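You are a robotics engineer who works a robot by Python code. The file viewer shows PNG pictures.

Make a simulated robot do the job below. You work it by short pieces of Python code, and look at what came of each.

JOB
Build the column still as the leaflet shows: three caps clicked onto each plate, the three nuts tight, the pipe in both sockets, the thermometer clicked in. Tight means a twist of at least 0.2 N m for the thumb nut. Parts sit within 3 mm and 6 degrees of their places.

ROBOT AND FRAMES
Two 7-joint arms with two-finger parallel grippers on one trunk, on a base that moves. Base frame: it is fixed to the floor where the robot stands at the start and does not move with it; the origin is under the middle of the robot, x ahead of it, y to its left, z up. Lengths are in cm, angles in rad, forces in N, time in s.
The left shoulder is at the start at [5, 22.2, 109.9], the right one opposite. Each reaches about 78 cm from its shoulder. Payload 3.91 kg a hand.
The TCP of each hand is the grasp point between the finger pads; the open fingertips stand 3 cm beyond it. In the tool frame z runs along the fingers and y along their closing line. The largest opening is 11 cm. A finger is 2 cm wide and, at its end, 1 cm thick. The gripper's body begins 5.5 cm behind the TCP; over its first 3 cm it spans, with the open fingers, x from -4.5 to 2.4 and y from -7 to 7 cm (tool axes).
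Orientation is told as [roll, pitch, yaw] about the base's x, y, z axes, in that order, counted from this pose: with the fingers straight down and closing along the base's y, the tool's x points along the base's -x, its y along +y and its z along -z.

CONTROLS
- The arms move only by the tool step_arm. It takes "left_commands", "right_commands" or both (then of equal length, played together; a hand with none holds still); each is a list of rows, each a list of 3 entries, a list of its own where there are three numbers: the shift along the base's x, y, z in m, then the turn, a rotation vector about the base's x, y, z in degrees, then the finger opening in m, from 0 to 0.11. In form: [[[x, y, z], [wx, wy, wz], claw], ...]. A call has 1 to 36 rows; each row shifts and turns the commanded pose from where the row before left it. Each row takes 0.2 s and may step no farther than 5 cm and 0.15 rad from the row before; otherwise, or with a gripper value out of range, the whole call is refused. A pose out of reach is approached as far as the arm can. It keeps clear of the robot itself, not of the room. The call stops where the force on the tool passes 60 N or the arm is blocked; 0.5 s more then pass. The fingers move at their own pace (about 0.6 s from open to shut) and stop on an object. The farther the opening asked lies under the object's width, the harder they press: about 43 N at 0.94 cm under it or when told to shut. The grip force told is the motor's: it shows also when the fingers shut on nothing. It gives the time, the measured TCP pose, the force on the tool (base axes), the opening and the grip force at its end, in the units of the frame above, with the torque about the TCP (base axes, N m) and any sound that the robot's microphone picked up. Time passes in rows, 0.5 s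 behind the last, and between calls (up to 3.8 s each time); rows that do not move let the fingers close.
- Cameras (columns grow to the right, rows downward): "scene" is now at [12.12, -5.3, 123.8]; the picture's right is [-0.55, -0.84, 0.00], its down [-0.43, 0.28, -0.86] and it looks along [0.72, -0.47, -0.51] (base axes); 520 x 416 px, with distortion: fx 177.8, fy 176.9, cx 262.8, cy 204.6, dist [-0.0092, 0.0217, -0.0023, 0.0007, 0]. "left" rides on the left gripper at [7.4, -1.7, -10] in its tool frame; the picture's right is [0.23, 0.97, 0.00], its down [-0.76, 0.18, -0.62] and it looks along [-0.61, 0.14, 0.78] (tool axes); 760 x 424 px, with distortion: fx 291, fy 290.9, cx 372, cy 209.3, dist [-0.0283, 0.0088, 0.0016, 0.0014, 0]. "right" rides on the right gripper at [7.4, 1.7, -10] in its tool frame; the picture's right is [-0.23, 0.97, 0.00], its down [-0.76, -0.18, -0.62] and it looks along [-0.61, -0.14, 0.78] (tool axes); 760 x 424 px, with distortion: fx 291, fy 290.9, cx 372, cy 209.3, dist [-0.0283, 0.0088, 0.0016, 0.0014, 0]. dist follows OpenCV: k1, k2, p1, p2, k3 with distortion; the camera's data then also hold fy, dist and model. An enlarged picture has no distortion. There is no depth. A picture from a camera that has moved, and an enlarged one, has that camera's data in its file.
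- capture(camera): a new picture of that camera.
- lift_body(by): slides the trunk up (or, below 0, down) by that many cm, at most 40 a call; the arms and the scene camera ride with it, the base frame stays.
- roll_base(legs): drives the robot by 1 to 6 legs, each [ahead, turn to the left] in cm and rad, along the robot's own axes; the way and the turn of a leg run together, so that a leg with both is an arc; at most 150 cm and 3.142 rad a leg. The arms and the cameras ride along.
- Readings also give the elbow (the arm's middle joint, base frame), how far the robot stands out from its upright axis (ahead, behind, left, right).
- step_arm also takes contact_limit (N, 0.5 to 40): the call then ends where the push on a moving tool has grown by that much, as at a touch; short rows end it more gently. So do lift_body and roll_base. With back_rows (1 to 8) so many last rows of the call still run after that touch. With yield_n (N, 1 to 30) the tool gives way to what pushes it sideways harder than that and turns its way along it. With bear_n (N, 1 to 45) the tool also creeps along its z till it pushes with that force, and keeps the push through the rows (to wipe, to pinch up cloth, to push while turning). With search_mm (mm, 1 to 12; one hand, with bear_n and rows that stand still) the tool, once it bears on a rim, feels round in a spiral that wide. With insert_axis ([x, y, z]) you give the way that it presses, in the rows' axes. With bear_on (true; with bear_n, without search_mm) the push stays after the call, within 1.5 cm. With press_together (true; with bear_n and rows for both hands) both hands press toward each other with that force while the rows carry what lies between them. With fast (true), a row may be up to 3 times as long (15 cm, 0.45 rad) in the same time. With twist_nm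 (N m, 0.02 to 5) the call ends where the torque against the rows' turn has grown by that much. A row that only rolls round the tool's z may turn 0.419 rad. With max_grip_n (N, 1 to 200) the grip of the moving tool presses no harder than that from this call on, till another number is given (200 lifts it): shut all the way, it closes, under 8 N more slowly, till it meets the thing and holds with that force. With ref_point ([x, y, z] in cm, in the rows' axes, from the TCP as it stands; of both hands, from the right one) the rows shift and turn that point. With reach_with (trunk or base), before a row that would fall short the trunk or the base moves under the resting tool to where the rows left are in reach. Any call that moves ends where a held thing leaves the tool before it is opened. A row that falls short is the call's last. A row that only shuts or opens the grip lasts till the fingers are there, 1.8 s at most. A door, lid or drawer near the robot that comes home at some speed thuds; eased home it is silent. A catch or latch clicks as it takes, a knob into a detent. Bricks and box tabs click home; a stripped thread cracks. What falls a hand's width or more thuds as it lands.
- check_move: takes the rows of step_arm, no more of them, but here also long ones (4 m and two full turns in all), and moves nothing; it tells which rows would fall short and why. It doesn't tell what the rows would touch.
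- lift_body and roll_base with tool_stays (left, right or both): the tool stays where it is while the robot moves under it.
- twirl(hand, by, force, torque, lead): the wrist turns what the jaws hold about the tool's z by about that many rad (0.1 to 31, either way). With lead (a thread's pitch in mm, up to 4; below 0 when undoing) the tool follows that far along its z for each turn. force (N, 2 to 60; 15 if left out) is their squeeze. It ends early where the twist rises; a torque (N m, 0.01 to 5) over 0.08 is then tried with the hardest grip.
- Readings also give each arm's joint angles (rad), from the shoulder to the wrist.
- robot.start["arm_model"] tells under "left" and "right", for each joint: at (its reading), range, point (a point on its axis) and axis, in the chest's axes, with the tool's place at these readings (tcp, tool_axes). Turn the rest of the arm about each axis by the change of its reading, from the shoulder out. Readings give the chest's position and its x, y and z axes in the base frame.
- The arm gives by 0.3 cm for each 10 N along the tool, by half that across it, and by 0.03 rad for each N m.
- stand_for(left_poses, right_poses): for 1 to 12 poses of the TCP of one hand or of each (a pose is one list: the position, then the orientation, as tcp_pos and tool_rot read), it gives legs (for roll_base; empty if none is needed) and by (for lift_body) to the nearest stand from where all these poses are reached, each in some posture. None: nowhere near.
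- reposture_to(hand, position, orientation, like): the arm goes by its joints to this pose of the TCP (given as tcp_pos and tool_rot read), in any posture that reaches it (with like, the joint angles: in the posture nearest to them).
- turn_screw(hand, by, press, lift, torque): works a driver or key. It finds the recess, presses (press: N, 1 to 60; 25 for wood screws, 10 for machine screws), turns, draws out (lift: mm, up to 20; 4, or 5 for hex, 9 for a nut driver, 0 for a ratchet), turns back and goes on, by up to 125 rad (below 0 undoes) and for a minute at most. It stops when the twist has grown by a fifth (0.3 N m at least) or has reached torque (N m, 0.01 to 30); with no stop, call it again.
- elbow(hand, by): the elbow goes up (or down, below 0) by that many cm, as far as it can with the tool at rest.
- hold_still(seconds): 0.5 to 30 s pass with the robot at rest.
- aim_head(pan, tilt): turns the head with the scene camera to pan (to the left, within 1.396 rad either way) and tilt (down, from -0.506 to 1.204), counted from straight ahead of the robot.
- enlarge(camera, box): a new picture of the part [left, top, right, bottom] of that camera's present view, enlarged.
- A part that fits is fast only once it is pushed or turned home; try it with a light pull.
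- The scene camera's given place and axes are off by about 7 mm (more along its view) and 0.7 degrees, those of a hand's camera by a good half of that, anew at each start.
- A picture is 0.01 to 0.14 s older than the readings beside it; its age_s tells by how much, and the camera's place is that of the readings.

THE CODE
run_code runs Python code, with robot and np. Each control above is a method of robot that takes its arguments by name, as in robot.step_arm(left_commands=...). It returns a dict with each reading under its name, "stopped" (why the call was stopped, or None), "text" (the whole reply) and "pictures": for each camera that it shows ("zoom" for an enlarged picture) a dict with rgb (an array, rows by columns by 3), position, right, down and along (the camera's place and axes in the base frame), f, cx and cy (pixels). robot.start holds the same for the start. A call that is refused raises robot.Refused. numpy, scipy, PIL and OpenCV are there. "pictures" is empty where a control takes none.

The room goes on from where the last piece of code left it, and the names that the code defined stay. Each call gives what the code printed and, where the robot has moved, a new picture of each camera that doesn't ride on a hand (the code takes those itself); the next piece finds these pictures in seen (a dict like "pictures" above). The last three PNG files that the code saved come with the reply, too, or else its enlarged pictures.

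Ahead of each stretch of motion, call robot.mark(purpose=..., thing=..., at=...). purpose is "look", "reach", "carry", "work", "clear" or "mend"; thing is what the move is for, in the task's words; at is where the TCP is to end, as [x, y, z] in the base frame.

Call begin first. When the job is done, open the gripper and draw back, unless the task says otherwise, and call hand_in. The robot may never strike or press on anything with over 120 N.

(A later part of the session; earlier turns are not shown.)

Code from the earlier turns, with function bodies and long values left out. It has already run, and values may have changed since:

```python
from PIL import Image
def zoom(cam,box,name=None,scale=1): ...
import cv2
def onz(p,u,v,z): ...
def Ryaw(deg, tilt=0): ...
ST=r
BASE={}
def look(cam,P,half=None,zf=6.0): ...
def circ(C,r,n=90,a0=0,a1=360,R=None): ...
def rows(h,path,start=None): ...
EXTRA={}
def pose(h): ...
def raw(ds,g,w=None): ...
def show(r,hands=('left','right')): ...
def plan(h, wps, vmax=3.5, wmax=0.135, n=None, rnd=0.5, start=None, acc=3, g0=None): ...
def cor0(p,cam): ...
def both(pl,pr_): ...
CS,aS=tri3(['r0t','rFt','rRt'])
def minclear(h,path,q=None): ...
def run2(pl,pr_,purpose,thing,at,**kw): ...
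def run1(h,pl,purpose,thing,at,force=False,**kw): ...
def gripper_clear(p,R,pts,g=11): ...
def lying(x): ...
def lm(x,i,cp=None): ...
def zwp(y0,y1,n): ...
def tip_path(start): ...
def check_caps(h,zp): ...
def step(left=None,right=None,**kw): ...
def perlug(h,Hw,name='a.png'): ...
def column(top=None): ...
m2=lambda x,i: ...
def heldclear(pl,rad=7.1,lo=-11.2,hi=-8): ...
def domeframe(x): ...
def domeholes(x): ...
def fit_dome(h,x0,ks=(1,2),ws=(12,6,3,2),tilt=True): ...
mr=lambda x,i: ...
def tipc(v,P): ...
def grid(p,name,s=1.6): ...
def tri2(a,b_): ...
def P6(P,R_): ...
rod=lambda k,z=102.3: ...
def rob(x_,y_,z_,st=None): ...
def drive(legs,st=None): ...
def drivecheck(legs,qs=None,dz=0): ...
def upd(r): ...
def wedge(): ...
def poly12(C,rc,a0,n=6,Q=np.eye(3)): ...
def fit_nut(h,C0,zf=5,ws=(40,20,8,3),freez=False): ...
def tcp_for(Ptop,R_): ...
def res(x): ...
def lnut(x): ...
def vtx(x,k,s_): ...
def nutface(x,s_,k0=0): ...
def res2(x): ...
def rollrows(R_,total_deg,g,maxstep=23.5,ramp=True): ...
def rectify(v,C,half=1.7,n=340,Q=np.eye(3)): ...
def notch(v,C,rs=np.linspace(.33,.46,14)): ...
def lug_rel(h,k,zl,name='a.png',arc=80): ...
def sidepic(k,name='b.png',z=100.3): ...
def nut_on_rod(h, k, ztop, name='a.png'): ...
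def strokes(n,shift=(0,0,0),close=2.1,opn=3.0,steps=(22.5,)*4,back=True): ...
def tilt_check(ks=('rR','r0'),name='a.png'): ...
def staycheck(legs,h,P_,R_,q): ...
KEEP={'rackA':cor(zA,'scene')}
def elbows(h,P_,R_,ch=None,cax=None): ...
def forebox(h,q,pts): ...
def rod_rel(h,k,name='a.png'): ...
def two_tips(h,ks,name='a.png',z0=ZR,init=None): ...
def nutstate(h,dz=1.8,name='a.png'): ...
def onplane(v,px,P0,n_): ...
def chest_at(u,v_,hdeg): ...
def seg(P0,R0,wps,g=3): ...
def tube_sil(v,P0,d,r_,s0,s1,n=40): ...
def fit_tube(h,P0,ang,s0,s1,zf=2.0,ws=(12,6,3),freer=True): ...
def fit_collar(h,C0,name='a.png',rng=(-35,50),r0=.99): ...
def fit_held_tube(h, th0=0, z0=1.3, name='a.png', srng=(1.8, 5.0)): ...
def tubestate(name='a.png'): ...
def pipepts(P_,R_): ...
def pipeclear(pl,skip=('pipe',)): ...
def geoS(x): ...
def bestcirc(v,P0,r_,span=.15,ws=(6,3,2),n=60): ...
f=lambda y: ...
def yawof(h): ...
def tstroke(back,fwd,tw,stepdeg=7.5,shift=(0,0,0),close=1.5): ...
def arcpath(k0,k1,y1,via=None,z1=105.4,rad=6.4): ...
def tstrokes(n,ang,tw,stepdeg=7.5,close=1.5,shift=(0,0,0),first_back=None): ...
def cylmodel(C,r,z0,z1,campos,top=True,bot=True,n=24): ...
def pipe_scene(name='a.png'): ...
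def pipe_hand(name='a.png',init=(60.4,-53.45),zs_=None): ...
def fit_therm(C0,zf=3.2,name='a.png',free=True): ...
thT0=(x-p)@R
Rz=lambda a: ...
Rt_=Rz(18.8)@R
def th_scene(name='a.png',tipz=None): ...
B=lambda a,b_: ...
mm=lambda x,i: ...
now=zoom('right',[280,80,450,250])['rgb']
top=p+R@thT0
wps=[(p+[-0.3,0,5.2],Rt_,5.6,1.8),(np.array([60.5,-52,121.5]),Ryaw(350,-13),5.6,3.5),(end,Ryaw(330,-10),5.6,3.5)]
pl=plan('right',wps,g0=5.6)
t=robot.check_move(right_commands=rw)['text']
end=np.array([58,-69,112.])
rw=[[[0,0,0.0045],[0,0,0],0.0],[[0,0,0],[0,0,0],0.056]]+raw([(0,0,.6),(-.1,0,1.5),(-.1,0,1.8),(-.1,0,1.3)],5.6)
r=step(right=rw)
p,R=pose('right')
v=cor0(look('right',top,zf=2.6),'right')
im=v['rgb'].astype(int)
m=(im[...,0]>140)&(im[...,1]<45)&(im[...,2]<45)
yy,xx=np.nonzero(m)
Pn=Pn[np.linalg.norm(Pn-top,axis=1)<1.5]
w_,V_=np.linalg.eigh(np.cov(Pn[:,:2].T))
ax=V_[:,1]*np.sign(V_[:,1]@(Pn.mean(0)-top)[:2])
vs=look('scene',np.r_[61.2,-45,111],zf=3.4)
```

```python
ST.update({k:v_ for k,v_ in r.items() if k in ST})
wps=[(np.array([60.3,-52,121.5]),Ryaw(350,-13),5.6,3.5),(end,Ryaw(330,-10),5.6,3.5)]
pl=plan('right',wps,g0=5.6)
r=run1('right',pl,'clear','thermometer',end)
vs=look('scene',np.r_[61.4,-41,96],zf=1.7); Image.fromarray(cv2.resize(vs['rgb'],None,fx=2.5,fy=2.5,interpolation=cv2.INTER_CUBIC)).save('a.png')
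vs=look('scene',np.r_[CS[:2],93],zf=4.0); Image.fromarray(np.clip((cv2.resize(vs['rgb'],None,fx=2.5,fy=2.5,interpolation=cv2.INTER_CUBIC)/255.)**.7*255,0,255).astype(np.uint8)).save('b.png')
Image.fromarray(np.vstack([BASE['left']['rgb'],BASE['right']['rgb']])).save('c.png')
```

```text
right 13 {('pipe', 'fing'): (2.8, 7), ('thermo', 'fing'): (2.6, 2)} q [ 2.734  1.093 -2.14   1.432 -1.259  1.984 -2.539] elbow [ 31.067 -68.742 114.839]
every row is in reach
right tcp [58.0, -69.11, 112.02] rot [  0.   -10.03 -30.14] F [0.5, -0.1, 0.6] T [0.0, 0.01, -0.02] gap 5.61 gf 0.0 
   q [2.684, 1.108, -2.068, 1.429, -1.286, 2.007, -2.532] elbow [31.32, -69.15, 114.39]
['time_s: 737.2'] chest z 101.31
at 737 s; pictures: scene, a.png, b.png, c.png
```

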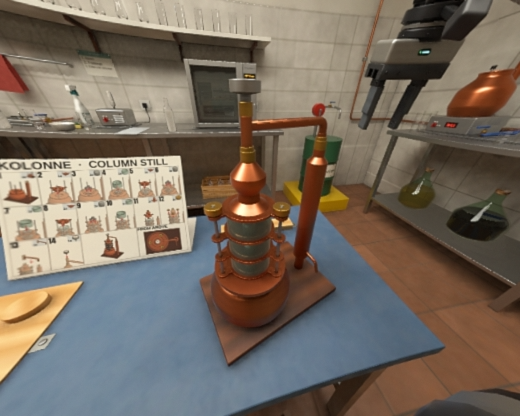

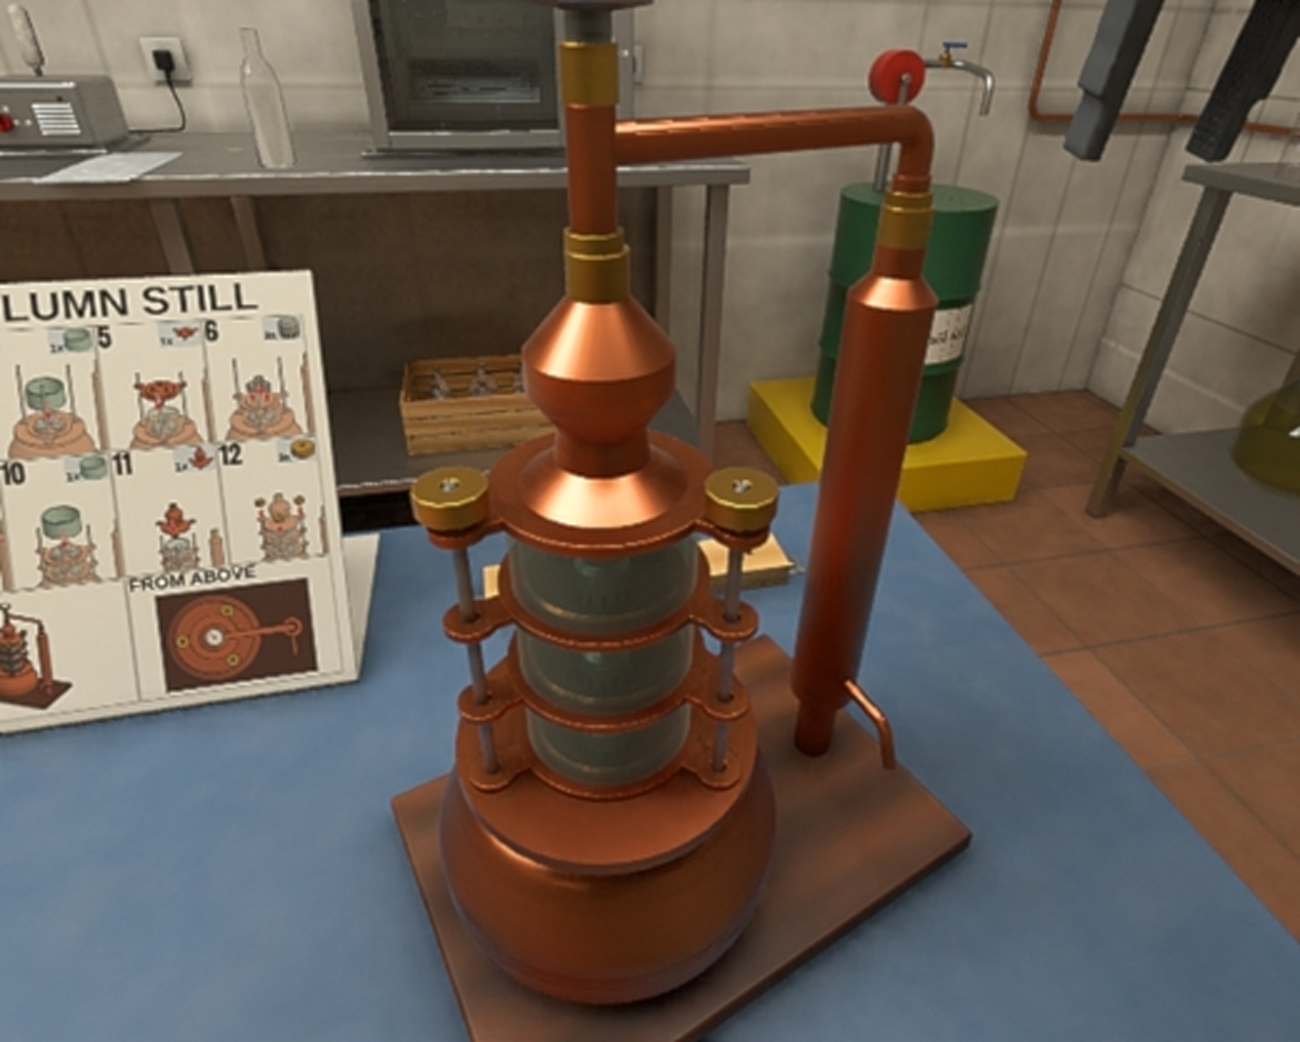

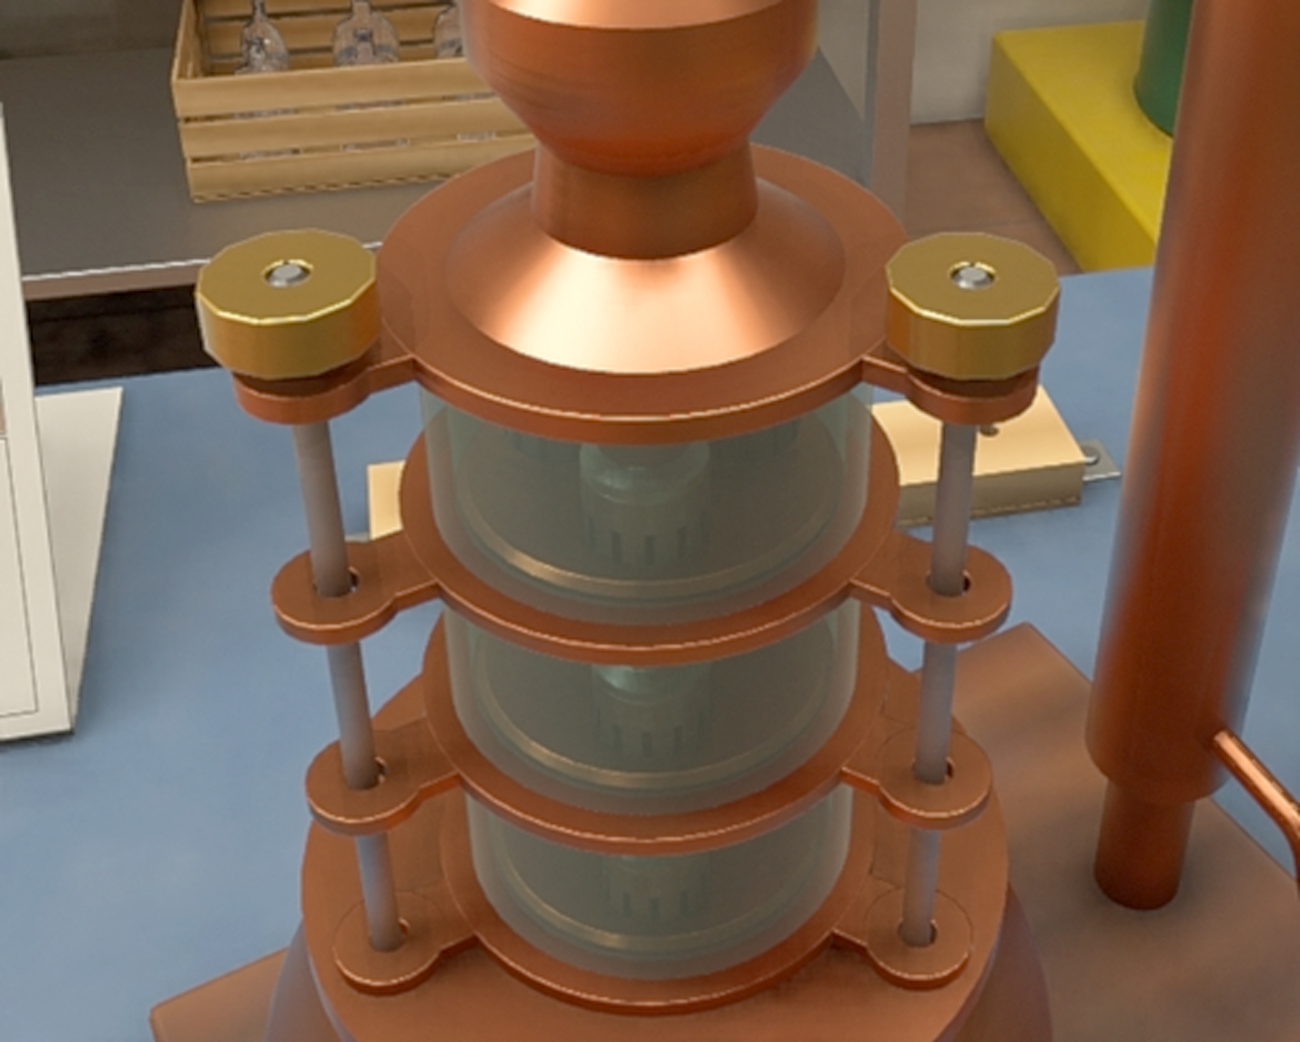

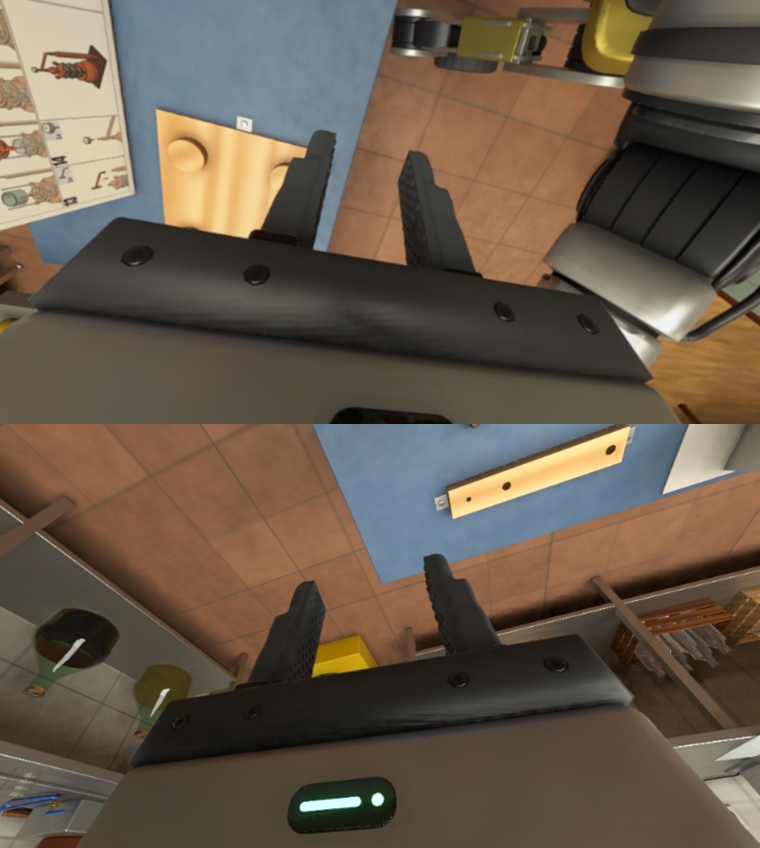

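Request:
hand_in()

```text
Handed in.
```

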